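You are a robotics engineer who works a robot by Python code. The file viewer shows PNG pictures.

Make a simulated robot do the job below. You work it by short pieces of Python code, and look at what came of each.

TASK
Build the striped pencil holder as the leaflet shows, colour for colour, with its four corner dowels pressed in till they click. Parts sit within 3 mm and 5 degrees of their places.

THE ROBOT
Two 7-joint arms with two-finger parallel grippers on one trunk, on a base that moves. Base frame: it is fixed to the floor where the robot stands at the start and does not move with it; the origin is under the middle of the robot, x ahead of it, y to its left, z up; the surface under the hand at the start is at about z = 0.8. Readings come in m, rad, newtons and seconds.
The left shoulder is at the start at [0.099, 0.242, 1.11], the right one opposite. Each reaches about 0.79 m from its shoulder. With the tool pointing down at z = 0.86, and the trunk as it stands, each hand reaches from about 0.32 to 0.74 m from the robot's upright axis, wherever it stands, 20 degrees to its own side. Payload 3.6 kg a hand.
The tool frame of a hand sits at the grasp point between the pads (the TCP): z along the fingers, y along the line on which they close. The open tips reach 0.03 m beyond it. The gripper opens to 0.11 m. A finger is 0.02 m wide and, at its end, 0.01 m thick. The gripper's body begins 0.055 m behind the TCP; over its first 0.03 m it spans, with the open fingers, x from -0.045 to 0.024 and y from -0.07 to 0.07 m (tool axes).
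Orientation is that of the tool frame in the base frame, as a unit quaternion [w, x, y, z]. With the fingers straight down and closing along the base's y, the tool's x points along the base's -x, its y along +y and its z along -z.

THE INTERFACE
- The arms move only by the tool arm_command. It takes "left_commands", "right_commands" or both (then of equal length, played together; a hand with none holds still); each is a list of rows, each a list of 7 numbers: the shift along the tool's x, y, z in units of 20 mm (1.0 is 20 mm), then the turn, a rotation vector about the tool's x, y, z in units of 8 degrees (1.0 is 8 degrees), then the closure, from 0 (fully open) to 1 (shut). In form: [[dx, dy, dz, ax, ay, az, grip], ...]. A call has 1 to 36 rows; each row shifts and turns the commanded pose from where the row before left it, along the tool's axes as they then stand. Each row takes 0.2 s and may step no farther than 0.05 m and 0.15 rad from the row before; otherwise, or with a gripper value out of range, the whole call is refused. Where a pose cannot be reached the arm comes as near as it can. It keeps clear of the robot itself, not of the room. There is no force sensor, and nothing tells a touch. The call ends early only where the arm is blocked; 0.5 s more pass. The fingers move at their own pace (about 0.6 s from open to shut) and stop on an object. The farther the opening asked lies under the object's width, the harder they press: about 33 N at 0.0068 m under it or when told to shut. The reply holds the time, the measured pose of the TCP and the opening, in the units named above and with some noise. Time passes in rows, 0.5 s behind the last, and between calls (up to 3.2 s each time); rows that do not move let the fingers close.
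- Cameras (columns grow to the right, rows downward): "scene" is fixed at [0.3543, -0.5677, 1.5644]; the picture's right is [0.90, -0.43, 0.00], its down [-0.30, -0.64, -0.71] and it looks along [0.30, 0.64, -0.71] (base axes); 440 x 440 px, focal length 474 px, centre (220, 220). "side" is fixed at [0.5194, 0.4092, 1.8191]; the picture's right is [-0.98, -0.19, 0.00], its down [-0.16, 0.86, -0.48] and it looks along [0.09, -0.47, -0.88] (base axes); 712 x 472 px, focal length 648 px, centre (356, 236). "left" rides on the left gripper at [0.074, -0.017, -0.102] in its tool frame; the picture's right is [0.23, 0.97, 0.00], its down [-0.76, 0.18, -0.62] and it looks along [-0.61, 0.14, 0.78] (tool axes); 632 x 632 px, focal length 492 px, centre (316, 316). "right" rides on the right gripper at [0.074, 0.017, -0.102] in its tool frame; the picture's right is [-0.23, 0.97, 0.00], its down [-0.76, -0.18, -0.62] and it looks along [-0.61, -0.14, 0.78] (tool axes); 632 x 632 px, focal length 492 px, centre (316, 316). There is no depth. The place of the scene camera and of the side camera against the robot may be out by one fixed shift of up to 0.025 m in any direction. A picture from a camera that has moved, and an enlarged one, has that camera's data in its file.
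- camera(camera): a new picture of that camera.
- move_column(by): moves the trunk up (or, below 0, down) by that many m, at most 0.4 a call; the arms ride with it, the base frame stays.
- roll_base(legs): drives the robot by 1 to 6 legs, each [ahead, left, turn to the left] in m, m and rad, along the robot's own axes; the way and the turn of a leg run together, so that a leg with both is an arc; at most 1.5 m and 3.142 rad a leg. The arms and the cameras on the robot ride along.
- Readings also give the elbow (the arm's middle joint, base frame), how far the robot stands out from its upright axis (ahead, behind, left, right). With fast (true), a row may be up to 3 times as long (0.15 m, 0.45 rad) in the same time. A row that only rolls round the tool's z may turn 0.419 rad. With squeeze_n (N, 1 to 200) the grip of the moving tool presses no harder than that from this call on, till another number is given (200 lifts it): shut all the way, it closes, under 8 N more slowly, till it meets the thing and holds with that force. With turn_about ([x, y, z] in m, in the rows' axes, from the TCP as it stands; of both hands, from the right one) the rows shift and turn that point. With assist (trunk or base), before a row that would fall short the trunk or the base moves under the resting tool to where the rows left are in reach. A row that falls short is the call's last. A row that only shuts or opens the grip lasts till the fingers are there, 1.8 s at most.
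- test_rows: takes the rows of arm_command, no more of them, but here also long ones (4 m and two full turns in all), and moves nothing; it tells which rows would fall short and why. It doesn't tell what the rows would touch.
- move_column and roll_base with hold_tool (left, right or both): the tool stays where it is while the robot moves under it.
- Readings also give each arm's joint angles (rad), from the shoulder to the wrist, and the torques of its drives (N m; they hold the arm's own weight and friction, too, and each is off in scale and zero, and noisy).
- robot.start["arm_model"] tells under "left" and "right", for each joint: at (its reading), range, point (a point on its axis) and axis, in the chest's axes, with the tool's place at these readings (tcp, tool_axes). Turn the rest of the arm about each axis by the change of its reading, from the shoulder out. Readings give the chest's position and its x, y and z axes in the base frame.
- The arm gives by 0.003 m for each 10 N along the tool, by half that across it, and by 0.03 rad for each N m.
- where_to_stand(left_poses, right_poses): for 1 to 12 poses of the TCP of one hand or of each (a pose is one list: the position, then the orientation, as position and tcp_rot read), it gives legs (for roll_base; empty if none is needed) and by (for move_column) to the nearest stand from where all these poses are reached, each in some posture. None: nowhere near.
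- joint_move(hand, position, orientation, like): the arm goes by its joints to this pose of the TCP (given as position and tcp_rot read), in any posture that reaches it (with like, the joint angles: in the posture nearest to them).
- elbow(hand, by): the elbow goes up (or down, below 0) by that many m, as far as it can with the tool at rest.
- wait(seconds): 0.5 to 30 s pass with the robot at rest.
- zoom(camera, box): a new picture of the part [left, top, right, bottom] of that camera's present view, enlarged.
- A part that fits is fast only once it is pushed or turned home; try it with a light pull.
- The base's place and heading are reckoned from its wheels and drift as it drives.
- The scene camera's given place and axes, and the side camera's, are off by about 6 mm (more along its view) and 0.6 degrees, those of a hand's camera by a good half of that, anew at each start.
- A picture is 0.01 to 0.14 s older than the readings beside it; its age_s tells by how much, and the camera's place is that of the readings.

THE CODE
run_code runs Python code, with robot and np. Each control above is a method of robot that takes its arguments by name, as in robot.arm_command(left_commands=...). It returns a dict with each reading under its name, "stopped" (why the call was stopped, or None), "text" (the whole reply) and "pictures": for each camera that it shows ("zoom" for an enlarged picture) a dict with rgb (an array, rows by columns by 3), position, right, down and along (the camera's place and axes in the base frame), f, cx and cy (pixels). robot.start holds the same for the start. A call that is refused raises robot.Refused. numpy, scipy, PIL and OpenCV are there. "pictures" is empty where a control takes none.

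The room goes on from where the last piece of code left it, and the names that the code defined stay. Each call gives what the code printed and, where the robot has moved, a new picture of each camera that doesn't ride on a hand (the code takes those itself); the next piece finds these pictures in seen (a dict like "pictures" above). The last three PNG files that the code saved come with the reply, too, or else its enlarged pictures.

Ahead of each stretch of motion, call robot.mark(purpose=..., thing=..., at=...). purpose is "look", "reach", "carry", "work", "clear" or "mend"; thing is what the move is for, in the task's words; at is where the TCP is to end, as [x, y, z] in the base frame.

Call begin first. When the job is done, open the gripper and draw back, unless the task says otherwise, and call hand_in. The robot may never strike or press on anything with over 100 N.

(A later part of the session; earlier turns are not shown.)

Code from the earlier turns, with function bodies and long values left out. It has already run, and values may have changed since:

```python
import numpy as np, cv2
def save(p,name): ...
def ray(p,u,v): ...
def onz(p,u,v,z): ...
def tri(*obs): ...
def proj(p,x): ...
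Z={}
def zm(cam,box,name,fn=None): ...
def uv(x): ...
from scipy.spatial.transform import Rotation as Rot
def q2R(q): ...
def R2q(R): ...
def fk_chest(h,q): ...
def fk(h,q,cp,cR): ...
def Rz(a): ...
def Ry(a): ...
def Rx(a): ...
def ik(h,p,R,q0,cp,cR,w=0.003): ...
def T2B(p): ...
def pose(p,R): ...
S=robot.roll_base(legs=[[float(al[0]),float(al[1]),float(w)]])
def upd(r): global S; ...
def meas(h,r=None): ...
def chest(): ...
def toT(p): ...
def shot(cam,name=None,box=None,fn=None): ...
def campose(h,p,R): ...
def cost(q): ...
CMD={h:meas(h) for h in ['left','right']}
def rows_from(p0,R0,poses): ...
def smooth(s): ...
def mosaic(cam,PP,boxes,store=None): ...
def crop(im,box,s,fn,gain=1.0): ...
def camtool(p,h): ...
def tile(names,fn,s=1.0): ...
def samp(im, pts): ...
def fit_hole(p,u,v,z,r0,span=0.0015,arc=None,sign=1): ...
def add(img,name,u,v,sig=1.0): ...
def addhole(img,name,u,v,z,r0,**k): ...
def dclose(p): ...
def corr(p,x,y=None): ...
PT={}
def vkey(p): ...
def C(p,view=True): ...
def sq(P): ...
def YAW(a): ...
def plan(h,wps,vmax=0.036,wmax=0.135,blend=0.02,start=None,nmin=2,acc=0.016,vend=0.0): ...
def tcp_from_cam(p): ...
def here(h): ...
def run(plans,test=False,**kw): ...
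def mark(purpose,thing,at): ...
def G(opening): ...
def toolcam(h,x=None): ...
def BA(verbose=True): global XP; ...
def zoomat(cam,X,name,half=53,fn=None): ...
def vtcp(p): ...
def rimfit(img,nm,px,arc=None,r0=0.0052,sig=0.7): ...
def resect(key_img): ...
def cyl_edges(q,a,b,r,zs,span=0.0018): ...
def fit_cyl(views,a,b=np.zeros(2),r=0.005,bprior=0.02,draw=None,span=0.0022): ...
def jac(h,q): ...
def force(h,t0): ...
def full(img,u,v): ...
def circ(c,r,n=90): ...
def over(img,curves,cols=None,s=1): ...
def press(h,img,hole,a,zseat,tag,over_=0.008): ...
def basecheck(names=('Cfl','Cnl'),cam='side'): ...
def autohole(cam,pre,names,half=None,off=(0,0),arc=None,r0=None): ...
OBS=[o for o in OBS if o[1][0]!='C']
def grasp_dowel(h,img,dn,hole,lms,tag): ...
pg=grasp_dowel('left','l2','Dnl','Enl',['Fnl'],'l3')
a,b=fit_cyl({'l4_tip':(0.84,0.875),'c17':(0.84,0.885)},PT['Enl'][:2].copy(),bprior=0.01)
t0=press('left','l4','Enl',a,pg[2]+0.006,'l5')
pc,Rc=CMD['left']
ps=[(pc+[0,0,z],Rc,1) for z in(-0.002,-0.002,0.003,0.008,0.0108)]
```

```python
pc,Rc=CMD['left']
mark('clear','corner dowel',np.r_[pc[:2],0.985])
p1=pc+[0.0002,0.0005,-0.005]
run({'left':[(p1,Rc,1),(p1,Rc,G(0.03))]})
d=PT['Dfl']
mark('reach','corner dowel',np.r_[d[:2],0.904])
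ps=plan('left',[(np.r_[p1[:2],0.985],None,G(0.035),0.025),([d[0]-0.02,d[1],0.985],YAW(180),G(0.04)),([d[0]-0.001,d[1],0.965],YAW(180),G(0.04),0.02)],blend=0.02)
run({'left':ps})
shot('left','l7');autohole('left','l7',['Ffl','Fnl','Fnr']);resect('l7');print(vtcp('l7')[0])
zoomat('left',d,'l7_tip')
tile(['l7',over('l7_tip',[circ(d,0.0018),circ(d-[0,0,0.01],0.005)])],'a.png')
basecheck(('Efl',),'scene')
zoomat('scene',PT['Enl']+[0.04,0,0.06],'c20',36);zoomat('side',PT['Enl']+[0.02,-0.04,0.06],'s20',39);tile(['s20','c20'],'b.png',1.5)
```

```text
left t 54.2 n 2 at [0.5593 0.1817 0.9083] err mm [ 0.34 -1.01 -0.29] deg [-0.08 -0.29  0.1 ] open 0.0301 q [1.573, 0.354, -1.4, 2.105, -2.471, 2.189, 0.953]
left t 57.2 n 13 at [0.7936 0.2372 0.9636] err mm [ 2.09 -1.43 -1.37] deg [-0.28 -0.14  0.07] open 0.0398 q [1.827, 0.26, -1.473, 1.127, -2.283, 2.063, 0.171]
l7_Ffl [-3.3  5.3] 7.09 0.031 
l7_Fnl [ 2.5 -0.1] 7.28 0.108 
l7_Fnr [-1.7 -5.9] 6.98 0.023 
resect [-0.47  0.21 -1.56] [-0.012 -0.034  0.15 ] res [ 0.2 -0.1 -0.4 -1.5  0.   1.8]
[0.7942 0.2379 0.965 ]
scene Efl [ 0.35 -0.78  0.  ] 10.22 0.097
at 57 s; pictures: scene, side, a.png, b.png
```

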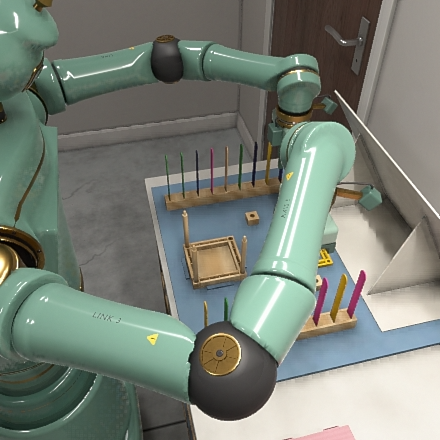

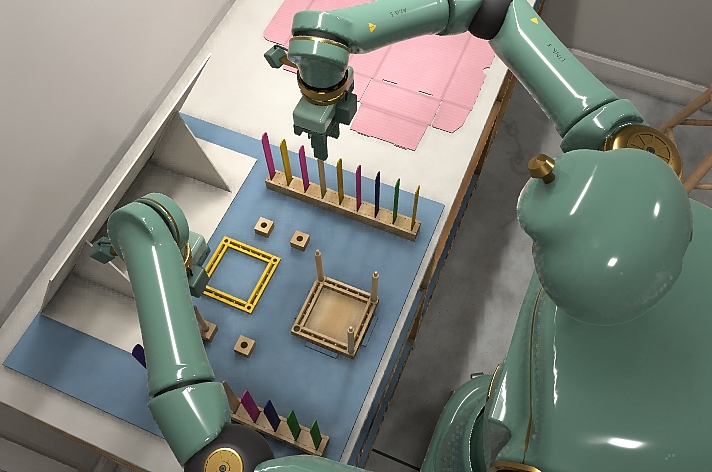

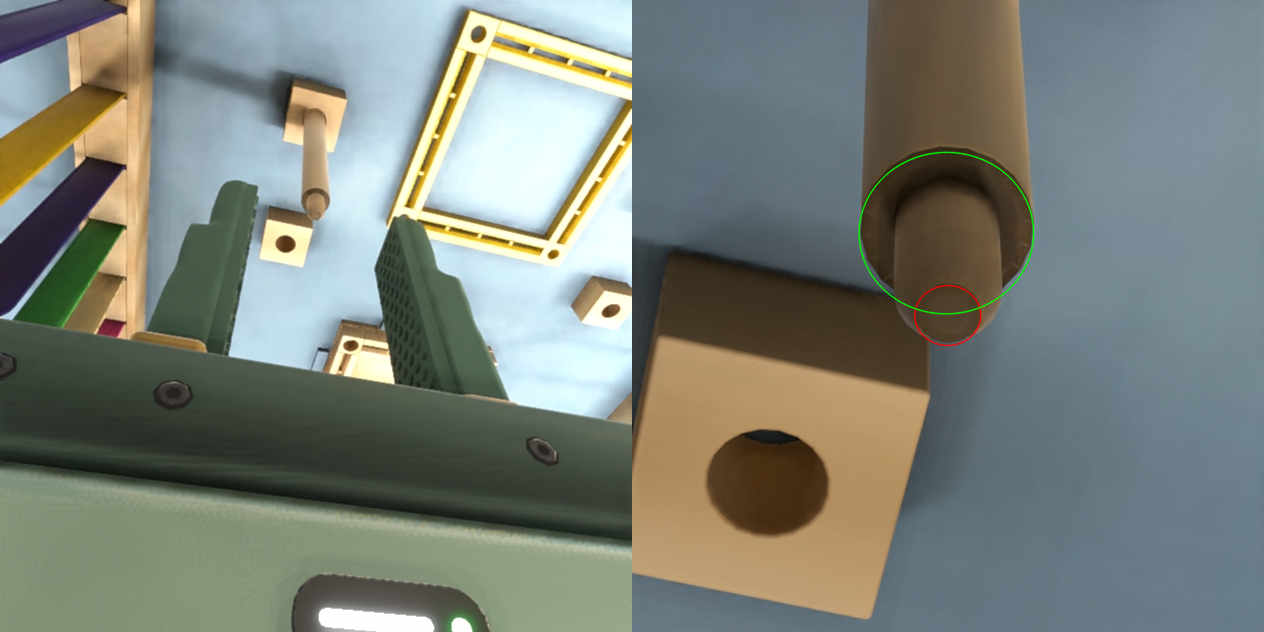

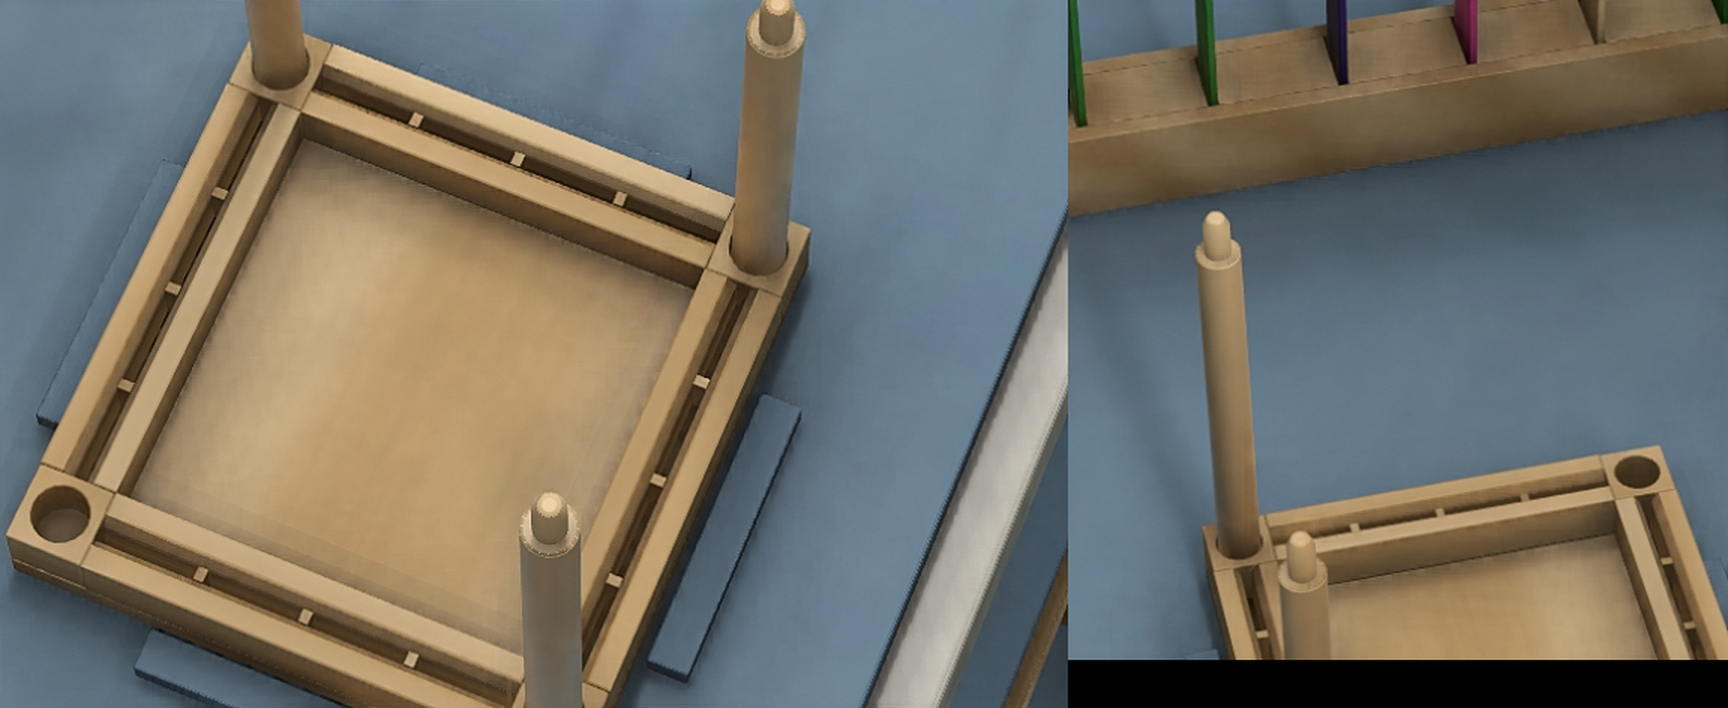

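```python
OBS=[o for o in OBS if o[0]!='l7_Fnl'];resect('l7')
print('Tnl',tri((C('s20'),549/1.5,503/1.5),(C('c20'),1215/1.5-712,217/1.5)),'Tnr',tri((C('s20'),779/1.5,5/1.5),(C('c20'),1300/1.5-712,537/1.5)))
basecheck(('Efl',),'side')
PT['Hfl']=PT['Efl']+[0.0004,-0.0007,0]
pg=grasp_dowel('left','l7','Dfl','Hfl',['Ffl','Fnr'],'l8')
shot('left','l9');autohole('left','l9',['Hfl'],arc=(-100,100));resect('l9');print(vtcp('l9')[0])
zoomat('left',PT['Hfl']+[0,0,0.008],'l9_tip')
zoomat('side',PT['Hfl']+[0,0,0.012],'s21',39);zoomat('scene',PT['Hfl']+[0,0,0.012],'c21',36)
tile(['l9','l9_tip'],'b.png');tile(['s21','c21'],'c.png')
```

```text
resect [-0.35  0.44 -1.79] [-0.007 -0.058  0.101] res [ 0.5 -0.7 -0.7  0.9]
Tnl (array([0.5598, 0.1819, 0.9295]), [0.0001, 0.0001]) Tnr (array([0.5584, 0.0855, 0.9292]), [0.0002, 0.0002])
side Efl [ 0.33 -0.75  0.  ] 10.53 0.079
left t 58.9 n 5 at [0.7916 0.2381 0.9066] err mm [-0.95 -0.6   2.56] deg [ 0.19 -0.14 -0.04] open 0.0215 q [1.703, 0.265, -1.456, 1.148, -2.344, 1.981, 0.223]
l8_Ffl [ 1.7 27.9] 7.18 0.021 
l8_Fnr [ 2.1 19.7] 7.06 0.034 
resect [-0.09 -1.46 -0.08] [ 0.047 -0.022 -0.003] res [ 0.1 -0.1 -0.2 -0.1]
[0.7928 0.2385 0.9057] [-0.0002 -0.0002 -0.0175] [ 0.2159 -0.1827 -0.0492]
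left t 59.5 n 1 at [0.7913 0.238  0.9068] err mm [-1.49 -0.62  1.15] deg [-0.02  0.08 -0.01] open 0.0088 q [1.705, 0.265, -1.456, 1.15, -2.342, 1.983, 0.223]
left t 62.2 n 11 at [0.6543 0.1828 0.9333] err mm [-1.97  1.27  1.13] deg [-0.06  0.1   0.03] open 0.0088 q [1.689, 0.33, -1.401, 1.756, -2.388, 2.138, 0.672]
l9_Hfl [12.9 26.6] 10.93 0.031 
resect [-0.84 -1.51 -0.52] [ 0.042 -0.02  -0.008] res [-0.2 -0.3]
[0.6556 0.184  0.9327]
at 62 s; pictures: scene, side, a.png, b.png, c.png
```

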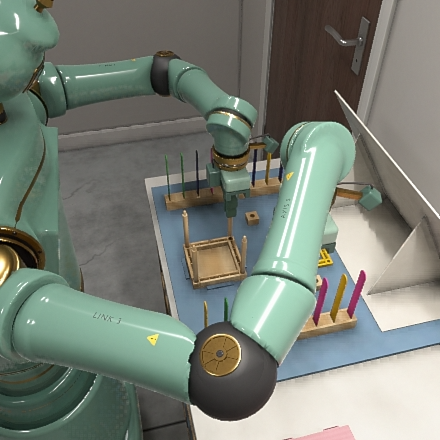

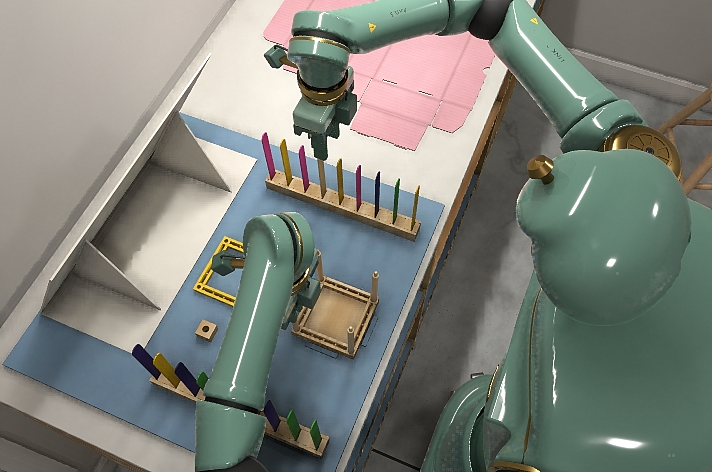

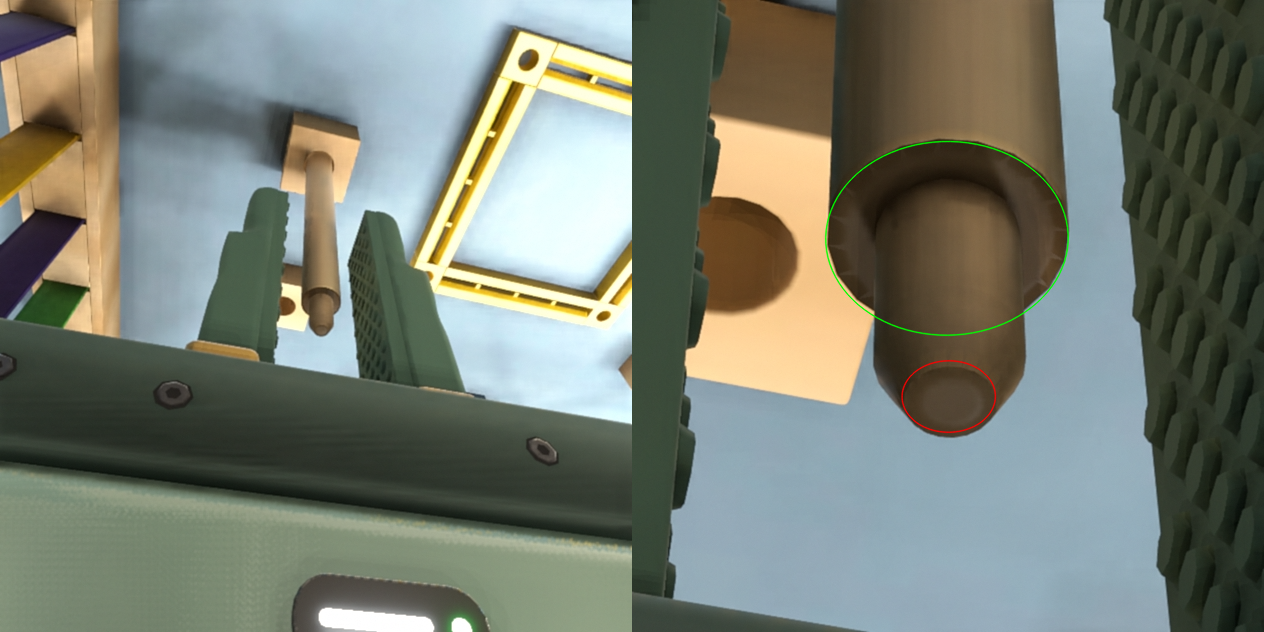

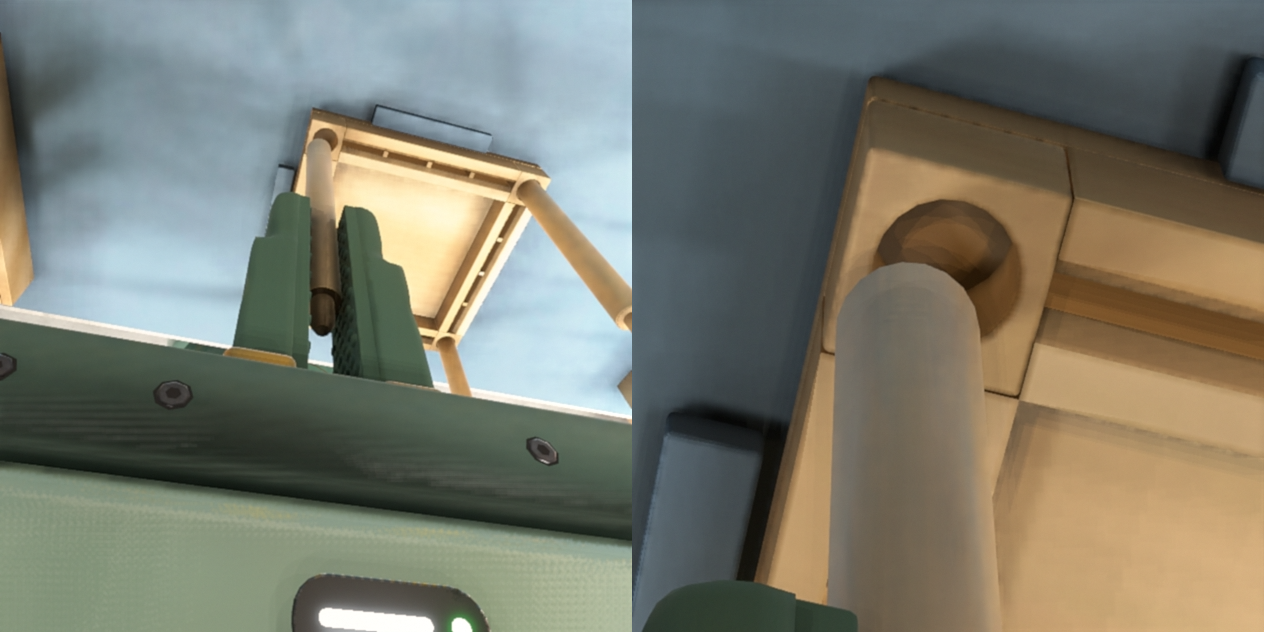

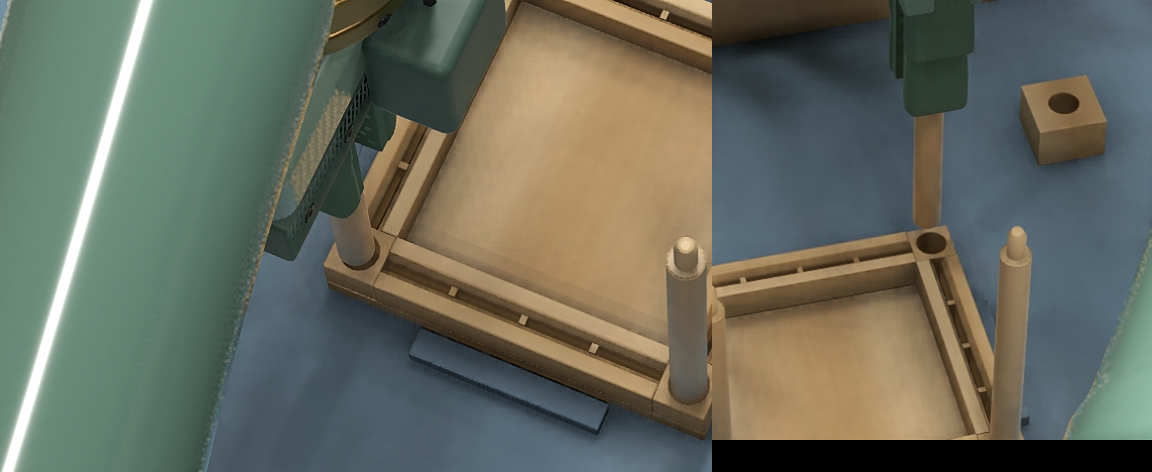

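```python
a,b=fit_cyl({'l9_tip':(0.84,0.875),'c21':(0.84,0.885),'s21':(0.838,0.855)},PT['Hfl'][:2]+[-0.0005,0.0025],bprior=0.01)
print('off mm',(a-PT['Hfl'][:2])*1e3)
p6,R6=vtcp('l9');CMD['left']=(p6,R6)
tg=np.r_[p6[:2]+PT['Hfl'][:2]-a,p6[2]-0.005]
run({'left':plan('left',[(tg,None,1,0.006)])})
shot('left','l10');autohole('left','l10',['Hfl'],arc=(-80,80));resect('l10');print(vtcp('l10')[0])
zoomat('left',PT['Hfl']+[0,0,0.008],'l10_tip')
zoomat('side',PT['Hfl']+[0,0,0.012],'s22',39);zoomat('scene',PT['Hfl']+[0,0,0.012],'c22',36)
a,b=fit_cyl({'l10_tip':(0.836,0.87),'c22':(0.836,0.88),'s22':(0.834,0.85)},PT['Hfl'][:2].copy(),bprior=0.01,draw='a.png')
print('off mm',(a-PT['Hfl'][:2])*1e3)
```

```text
axis at 0.825 [0.6547 0.1842] slope deg [ 0.09 -0.19] dia 10.05 {'l9_tip': 0.017, 'c21': 0.09, 's21': 0.06}
off mm [-1.2472  2.6239]
left t 63.1 n 2 at [0.6559 0.1792 0.9266] err mm [-0.95 -2.24 -1.08] deg [ 0.07  0.   -0.09] open 0.0088 q [1.679, 0.318, -1.407, 1.745, -2.395, 2.128, 0.679]
l10_Hfl [14.   9.3] 10.95 0.041 
resect [-0.88 -0.52 -0.17] [ 0.014 -0.021 -0.007] res [-0.2 -0.1]
[0.6562 0.1802 0.9264]
axis at 0.825 [0.6557 0.1805] slope deg [ 0.08 -0.22] dia 10.04 {'l10_tip': 0.043, 'c22': 0.104, 's22': 0.037}
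off mm [-0.2662 -1.0183]
at 63 s; pictures: scene, side, a.png
```

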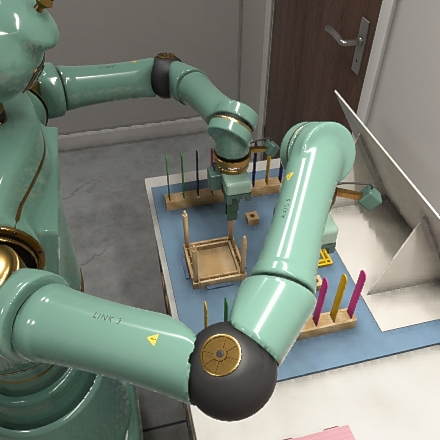

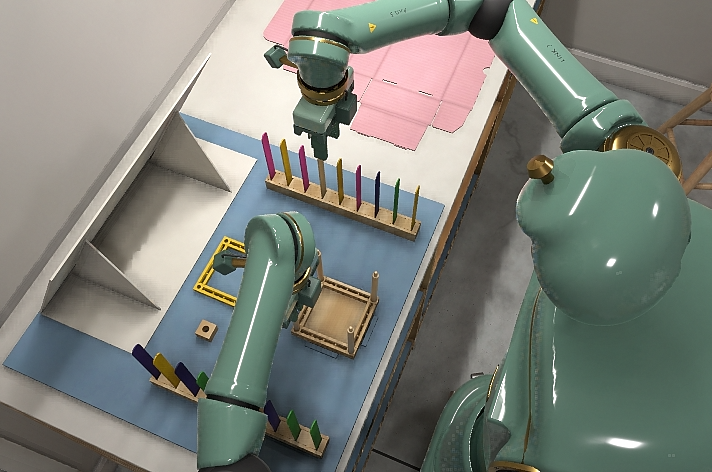

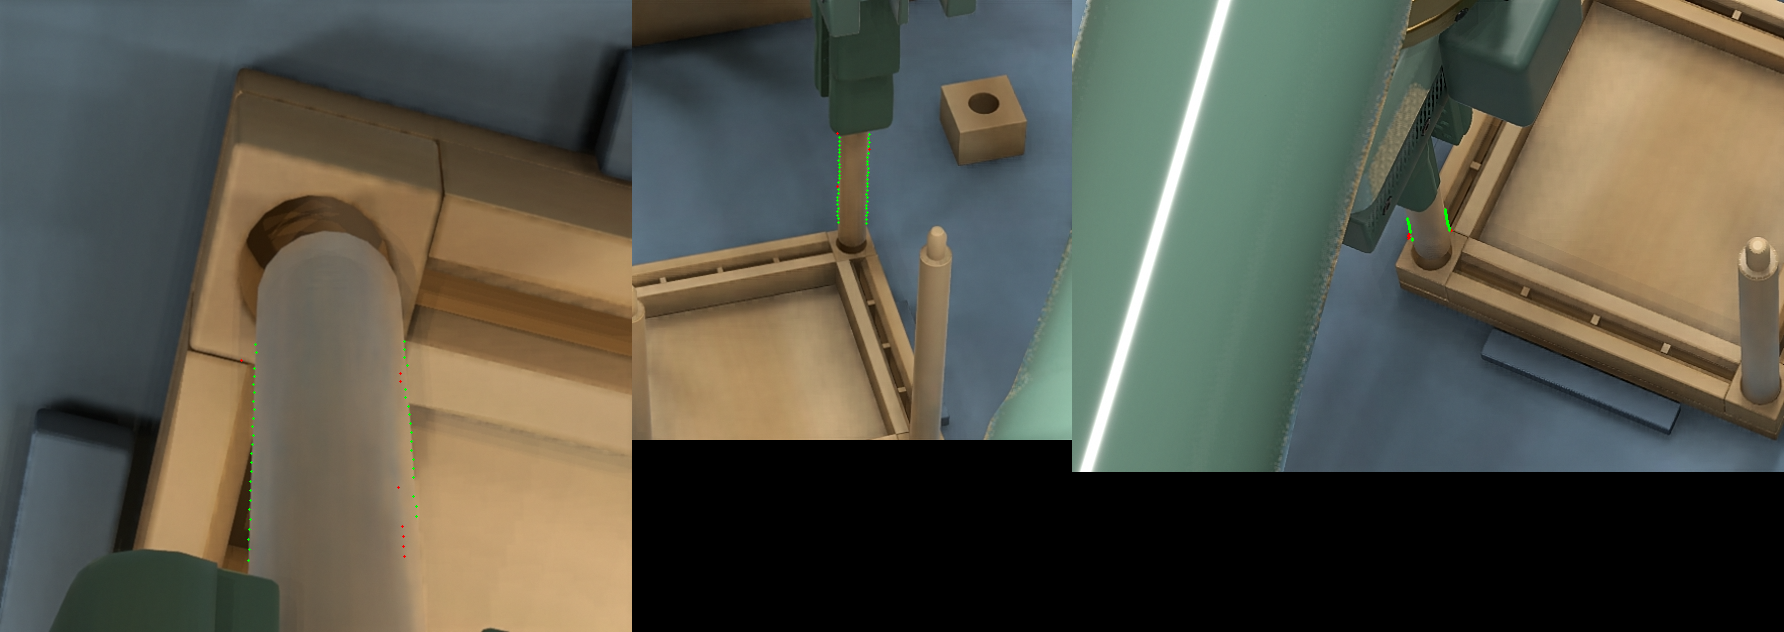

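```python
shot('left','l10_top',[270,260,376,366])
h='left';p6,R6=vtcp('l10');CMD[h]=(p6,R6);t0=S[h+'_joint torques'];zseat=pg[2]+0.006
xy=p6[:2]+np.array([0.0003,0.0008])
mark('work','corner dowel',np.r_[xy,zseat])
ps=[(np.r_[xy,p6[2]-0.001],R6,1)]+plan(h,[(np.r_[xy,zseat-0.009],None,1,0.005)],start=(np.r_[xy,p6[2]-0.001],R6))
run({h:ps});print('F',force(h,t0),zseat)
shot('left','l11_top',[270,260,376,366]);shot('left','l11_tip',[268,95,374,201])
zoomat('scene',PT['Hfl']+[0,0,0.012],'c23',36)
tile(['l11_tip','l10_top','l11_top'],'a.png')
```

```text
left t 64.5 n 6 at [0.6543 0.1811 0.91  ] err mm [-2.21  0.13  7.38] deg [-0.03 -0.19  0.15] open 0.0088 q [1.648, 0.321, -1.424, 1.744, -2.412, 2.098, 0.688]
F [  0.9179  -0.2951 -15.2037] 0.911663977146507
at 65 s; pictures: scene, side, a.png
```

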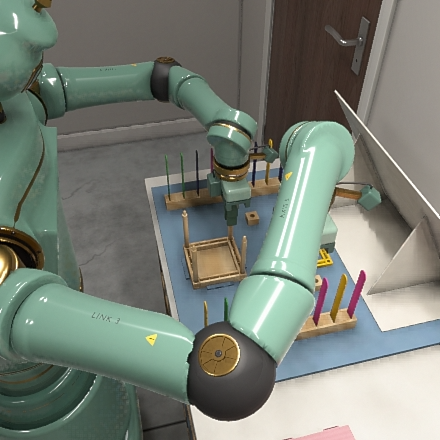

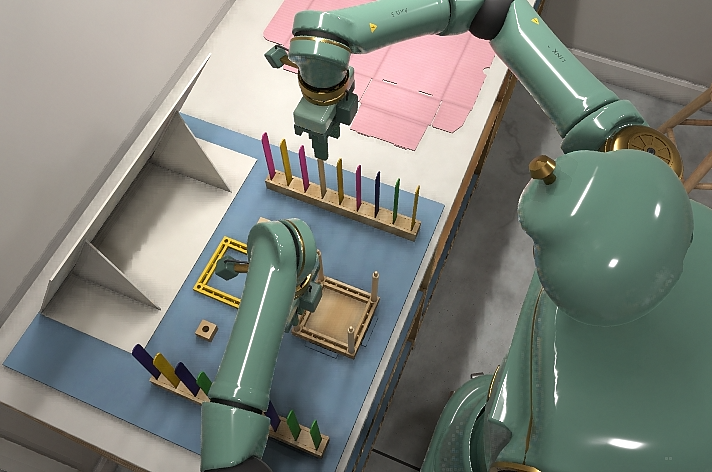

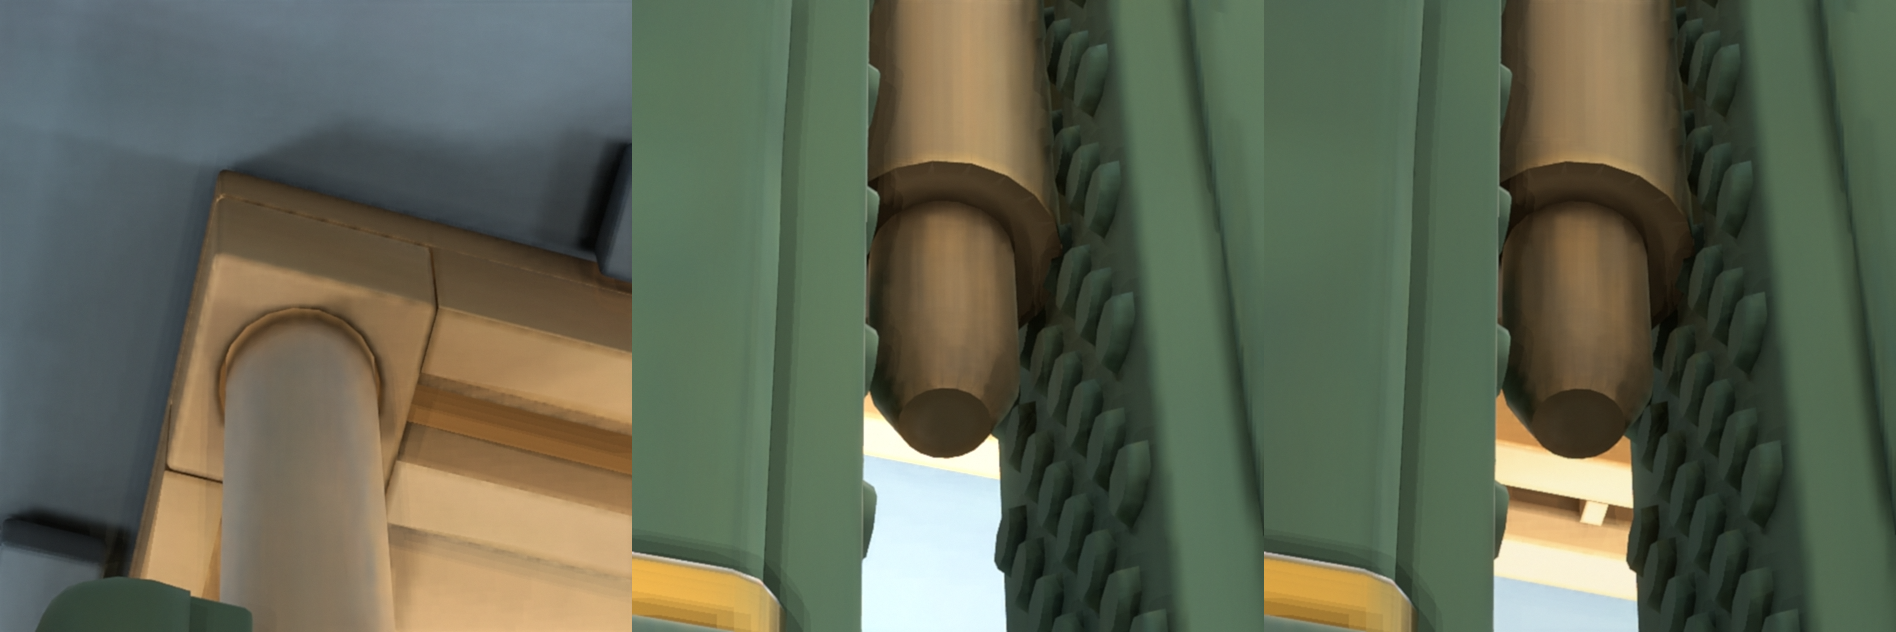

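```python
pc,Rc=CMD['left']
ps=[(pc+[0,0,z],Rc,1) for z in(-0.002,-0.002,0.003,0.008,0.0108)]
r=run({'left':ps}); print('F',force('left',t0))
shot('left','l12_top',[270,260,376,366]);shot('left','l12_tip',[268,95,374,201])
zoomat('scene',PT['Hfl']+[0,0,0.012],'c24',36)
tile(['l11_tip','l12_tip','l12_top'],'a.png');tile(['c23','c24'],'b.png',1.8)
```

```text
left t 66.0 n 5 at [0.6564 0.1805 0.9124] err mm [-0.15 -0.49 -1.11] deg [0.   0.05 0.06] open 0.0088 q [1.656, 0.323, -1.421, 1.745, -2.403, 2.101, 0.688]
F [ 0.6524 -0.7511  1.6355]
at 66 s; pictures: scene, side, a.png, b.png
```

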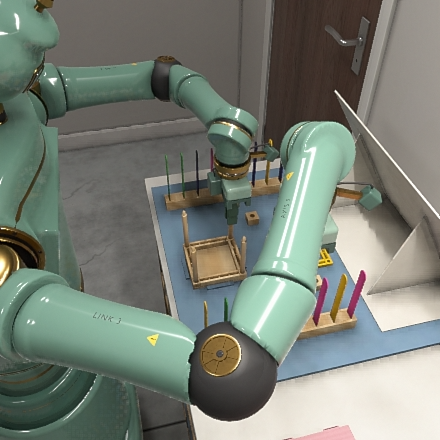

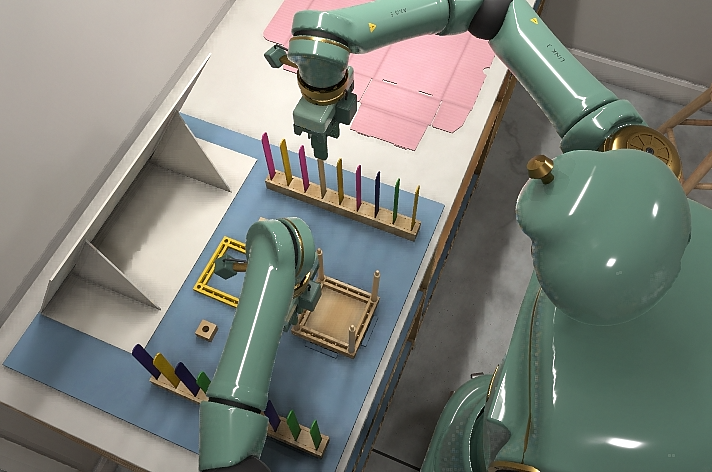

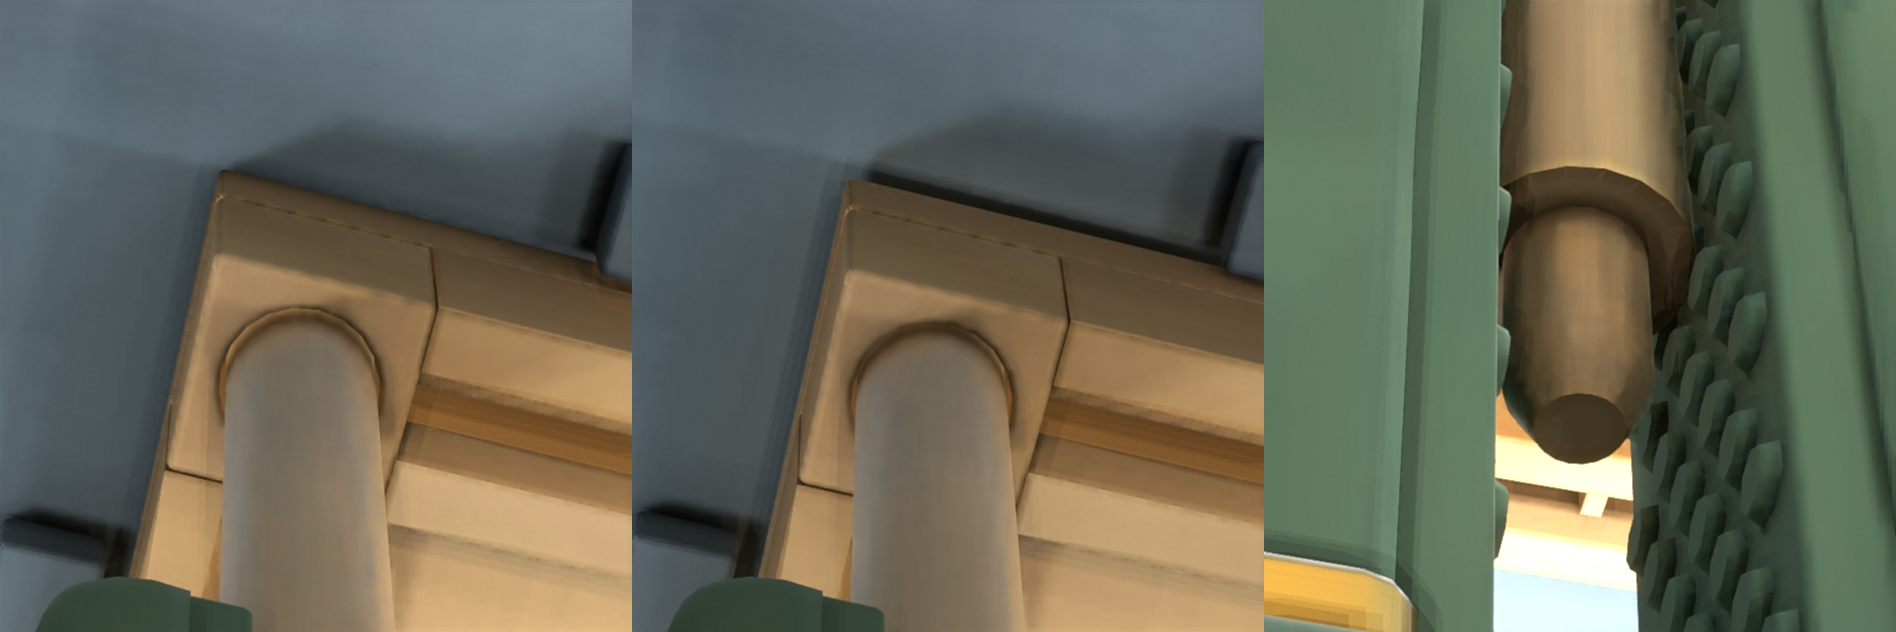

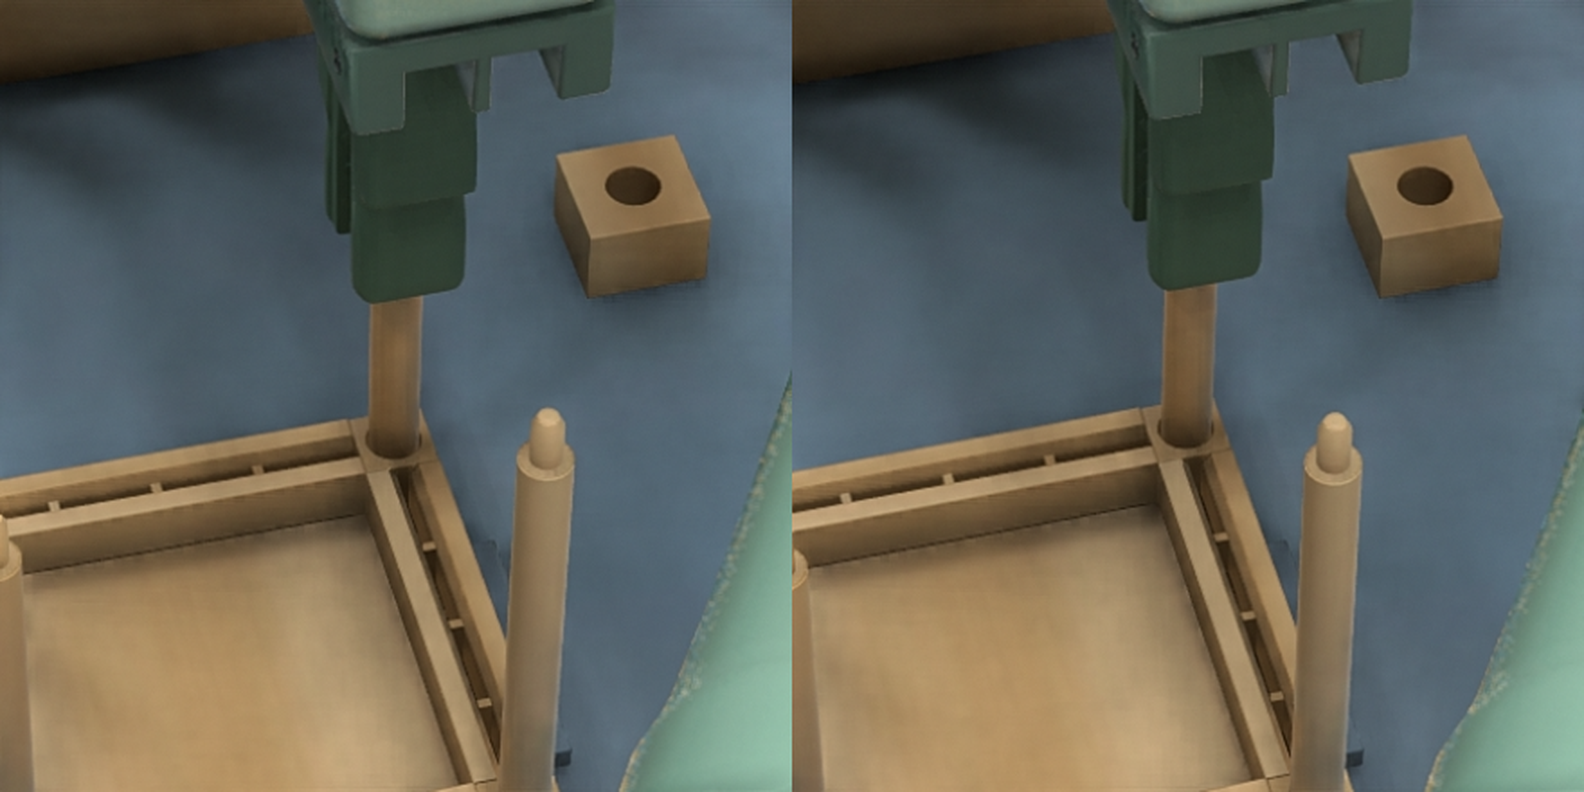

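```python
pc,Rc=CMD['left']
mark('clear','corner dowel',np.r_[pc[:2],0.985])
p1=pc+[-0.0003,0.0005,-0.0045]
run({'left':[(p1,Rc,1),(p1,Rc,G(0.03))]})
mid=(PT['Ffl']+PT['Fnl'])/2; e_=PT['Ffl']-PT['Fnl']+PT['Ffr']-PT['Fnr']; yF=np.degrees(np.arctan2(e_[1],e_[0])); print(mid,yF)
mark('reach','yellow frame',np.r_[mid[:2],0.838])
ps=plan('left',[(np.r_[p1[:2],0.985],None,G(0.034),0.025),([mid[0]-0.04,mid[1],0.975],YAW(180+yF),G(0.034)),([mid[0],mid[1],0.90],None,None),([mid[0],mid[1],0.866],None,None,0.015)],blend=0.025)
run({'left':ps})
shot('left','l13',fn='a.png');autohole('left','l13',['Ffl','Fnr']);resect('l13');print(vtcp('l13')[0])
zoomat('scene',PT['Enl']+[0.048,-0.048,0.085],'c25',42);zoomat('side',PT['Enl']+[0.048,-0.048,0.085],'s25',48);tile(['s25','c25'],'b.png',1.5)
```

```text
left t 66.8 n 2 at [0.6555 0.1805 0.9099] err mm [-0.7  -1.    0.92] deg [-0.03  0.07  0.11] open 0.0299 q [1.648, 0.323, -1.424, 1.745, -2.407, 2.094, 0.689]
[0.7958 0.1746 0.8143] -0.9799187071957473
left t 69.7 n 13 at [0.7961 0.1729 0.865 ] err mm [ 0.34 -1.69 -0.98] deg [0.35 0.27 0.35] open 0.0337 q [1.651, 0.049, -1.489, 0.915, -2.33, 1.881, 0.251]
l13_Ffl [-8.5 -8.6] 6.56 0.187 REJ
l13_Fnr [-17.8   4.6] 7.04 0.253 REJ
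resect [0. 0. 0.] [0. 0. 0.] res []
[0.7961 0.1729 0.8651]
at 70 s; pictures: scene, side, a.png, b.png
```

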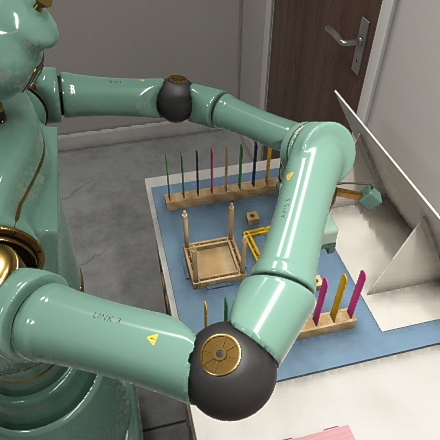

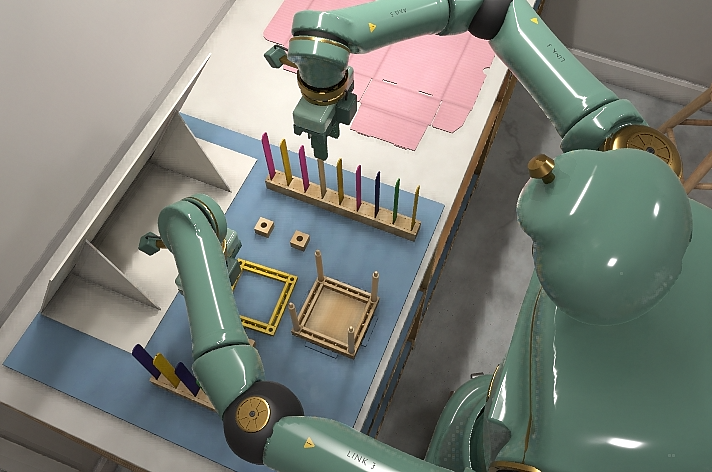

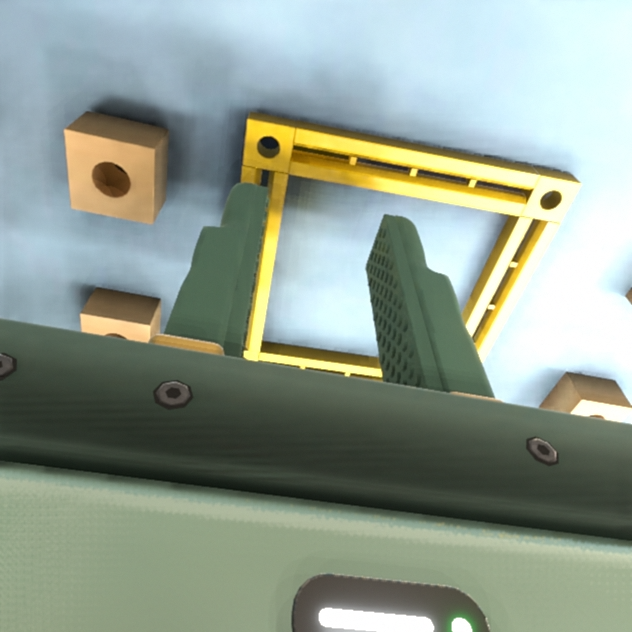

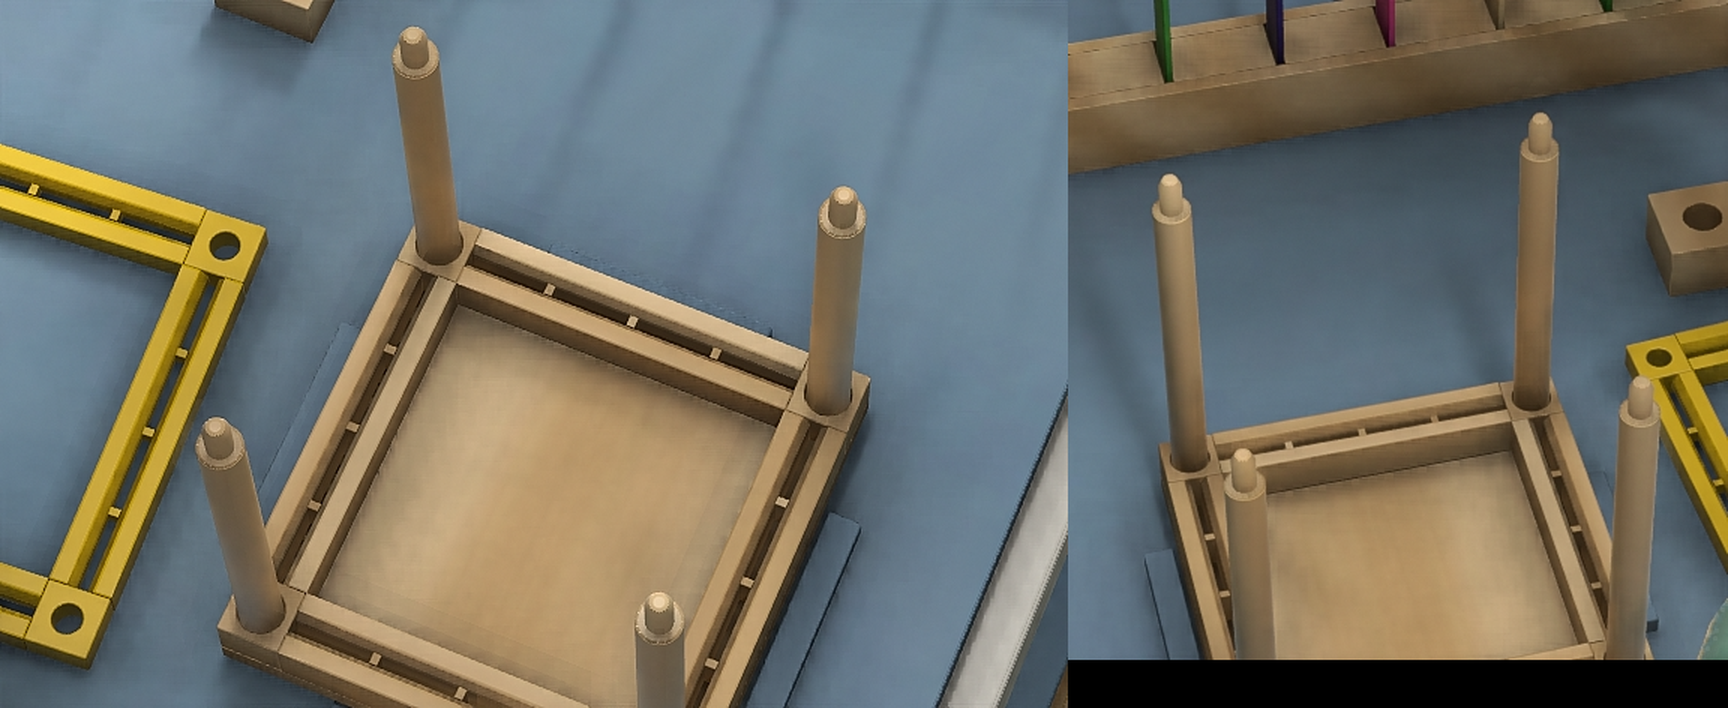

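```python
zF=0.8143
PT['Gnr']=onz(C('s25'),225/1.5,245/1.5,zF);PT['Gnl']=onz(C('s25'),66/1.5,617/1.5,zF)
PT['Gfl']=onz(C('l13'),268,146,zF);PT['Gfr']=onz(C('l13'),550,199,zF)
print([PT['G'+k_] for k_ in('nr','nl','fl','fr')],onz(C('c25'),1658/1.5-712,357/1.5,zF))
autohole('side','s26',['Gnr','Gnl','Gfr']);autohole('scene','c26',['Gnl']);autohole('left','l13',['Gfl','Gfr'])
for o in OBS:
    if o[1][0]=='G': print(o[0],onz(C(o[0]),o[2],o[3],zF))
tips={'nr':((842,195),(1243,454)),'fr':((412,35),(1641,381)),'fl':((215,426),(1540,118)),'nl':((658,601),(1170,179))}
for k_,(s_,c_) in tips.items():
    x,e=tri((C('s25'),s_[0]/1.5,s_[1]/1.5),(C('c25'),c_[0]/1.5-712,c_[1]/1.5));PT['U'+k_]=x;print(k_,x,e)
print(S['text'])
```

```text
[array([0.7034, 0.1003, 0.8143]), array([0.6975, 0.1963, 0.8143]), array([0.8098, 0.1933, 0.8143]), array([0.8133, 0.0977, 0.8143])] [0.6971 0.1969 0.8143]
s26_Gnr [-0.2  1.1] 6.92 0.078 
s26_Gnl [1.2 1.7] 6.98 0.06 
s26_Gfr [-18.5  -0.6] 7.07 0.164 
c26_Gnl [-0.8 -0.1] 6.67 0.082 
l13_Gfl [11.4 23. ] 7.5 0.223 REJ
l13_Gfr [14.1 17.4] 7.23 0.218 REJ
s26_Gnr [0.7033 0.1006 0.8143]
s26_Gnl [0.697  0.1966 0.8143]
s26_Gfr [0.8183 0.0996 0.8143]
c26_Gnl [0.6972 0.1965 0.8143]
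nr [0.5586 0.0852 0.929 ] [0.0001, 0.0001]
fr [0.6559 0.0852 0.9291] [0.0001, 0.0001]
fl [0.6565 0.1813 0.9292] [0.0001, 0.0001]
nl [0.5596 0.1817 0.9293] [0.0001, 0.0001]
time_s: 69.7
left_position: [0.814, 0.0077, 0.8658]
left_tcp_rot: [-0.002, 0.994, -0.107, -0.002]
left_opening: 0.0337
left_joint angles: [1.651, 0.049, -1.489, 0.915, -2.33, 1.881, 0.251]
left_joint torques: [19.26, 1.0, 6.06, -0.13, 0.07, -0.24, 0.04]
left_elbow: [0.6497, 0.2478, 1.0662]
right_position: [0.6743, -0.1999, 1.0298]
right_tcp_rot: [0.0, 0.995, -0.104, 0.002]
right_opening: 0.0347
right_joint angles: [1.93, 0.717, -1.412, 1.709, -2.248, 2.258, 0.206]
right_joint torques: [16.76, 1.01, 10.64, -1.13, -0.04, -0.03, 0.2]
right_elbow: [0.4614, -0.3804, 1.1512]
left joints allow a turn about the tool's z of: [3.316, -2.967]
trunk travel left (down, up): [-0.227, 0.536]
robot x, y, heading: [0.2064, 0.1077, -0.207]
stands out: [0.719, 0.289, 0.301, 0.494]
chest position: [0.282, 0.0887, 1.1142]
chest axes: [[0.9549, -0.1984, -0.2208], [0.2035, 0.9791, 0.0001], [0.2161, -0.0451, 0.9753]]
at 70 s; pictures: 475_zoom.png, 477_zoom.png, 479_zoom.png
```

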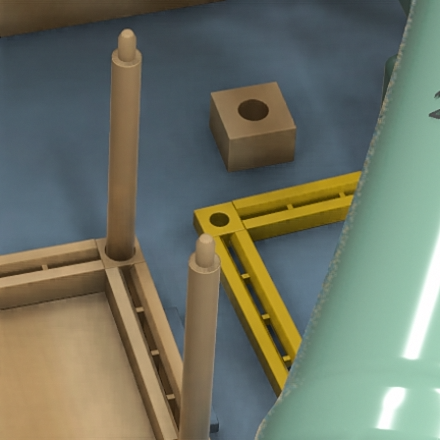

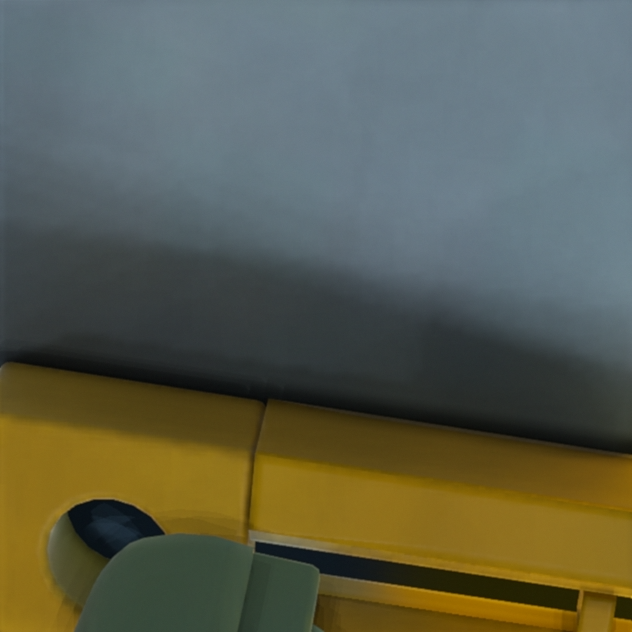

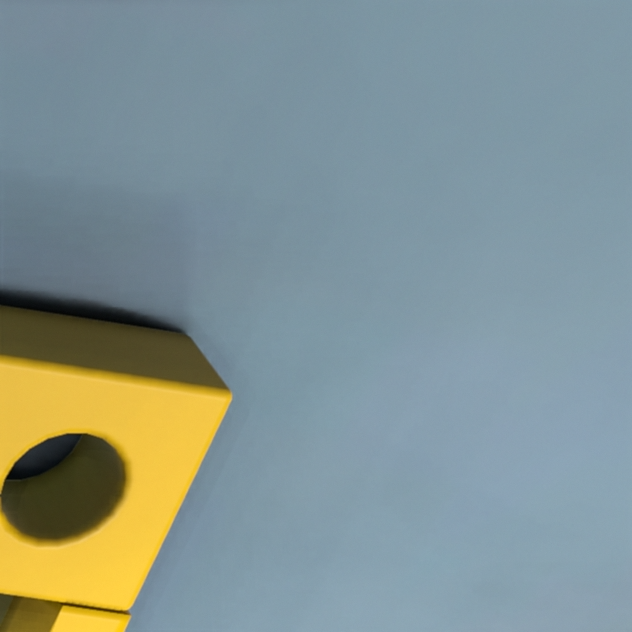

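```python
OBS=[o for o in OBS if o[1][0]!='G']
PT['Gnr']=np.array([0.7033,0.1006,zF]);PT['Gnl']=np.array([0.6971,0.1966,zF])
dn=np.array([0.096,0.0062,0]);PT['Gfr']=PT['Gnr']+dn;PT['Gfl']=PT['Gnl']+dn
shot('left','l14');print(tcp_from_cam(Z['l14'])[0])
autohole('side','s27',['Gnr','Gnl','Gfr']);autohole('scene','c27',['Gnl']);autohole('left','l14',['Gfr'])
for o in OBS:
    if o[1][0]=='G': print(o[0],onz(C(o[0]),o[2],o[3],zF))
shot('side','s27',[130,150,450,400]);shot('right','r20')
tile(['l14','r20'],'a.png');tile(['s27'],'b.png',1.5)
```

```text
[0.7962 0.1729 0.8653]
s27_Gnr [ 0.3 -0. ] 6.91 0.071 
s27_Gnl [0.5 0.2] 6.96 0.076 
s27_Gfr [-0.4  0.2] 7.02 0.106 
c27_Gnl [0.4 0.2] 6.54 0.119 
l14_Gfr [  8.3 -10.3] 7.07 0.041 
s27_Gnr [0.7032 0.1006 0.8143]
s27_Gnl [0.6969 0.1966 0.8143]
s27_Gfr [0.7994 0.1069 0.8143]
c27_Gnl [0.6972 0.1965 0.8143]
l14_Gfr [0.8    0.1066 0.8143]
at 70 s; pictures: a.png, b.png
```

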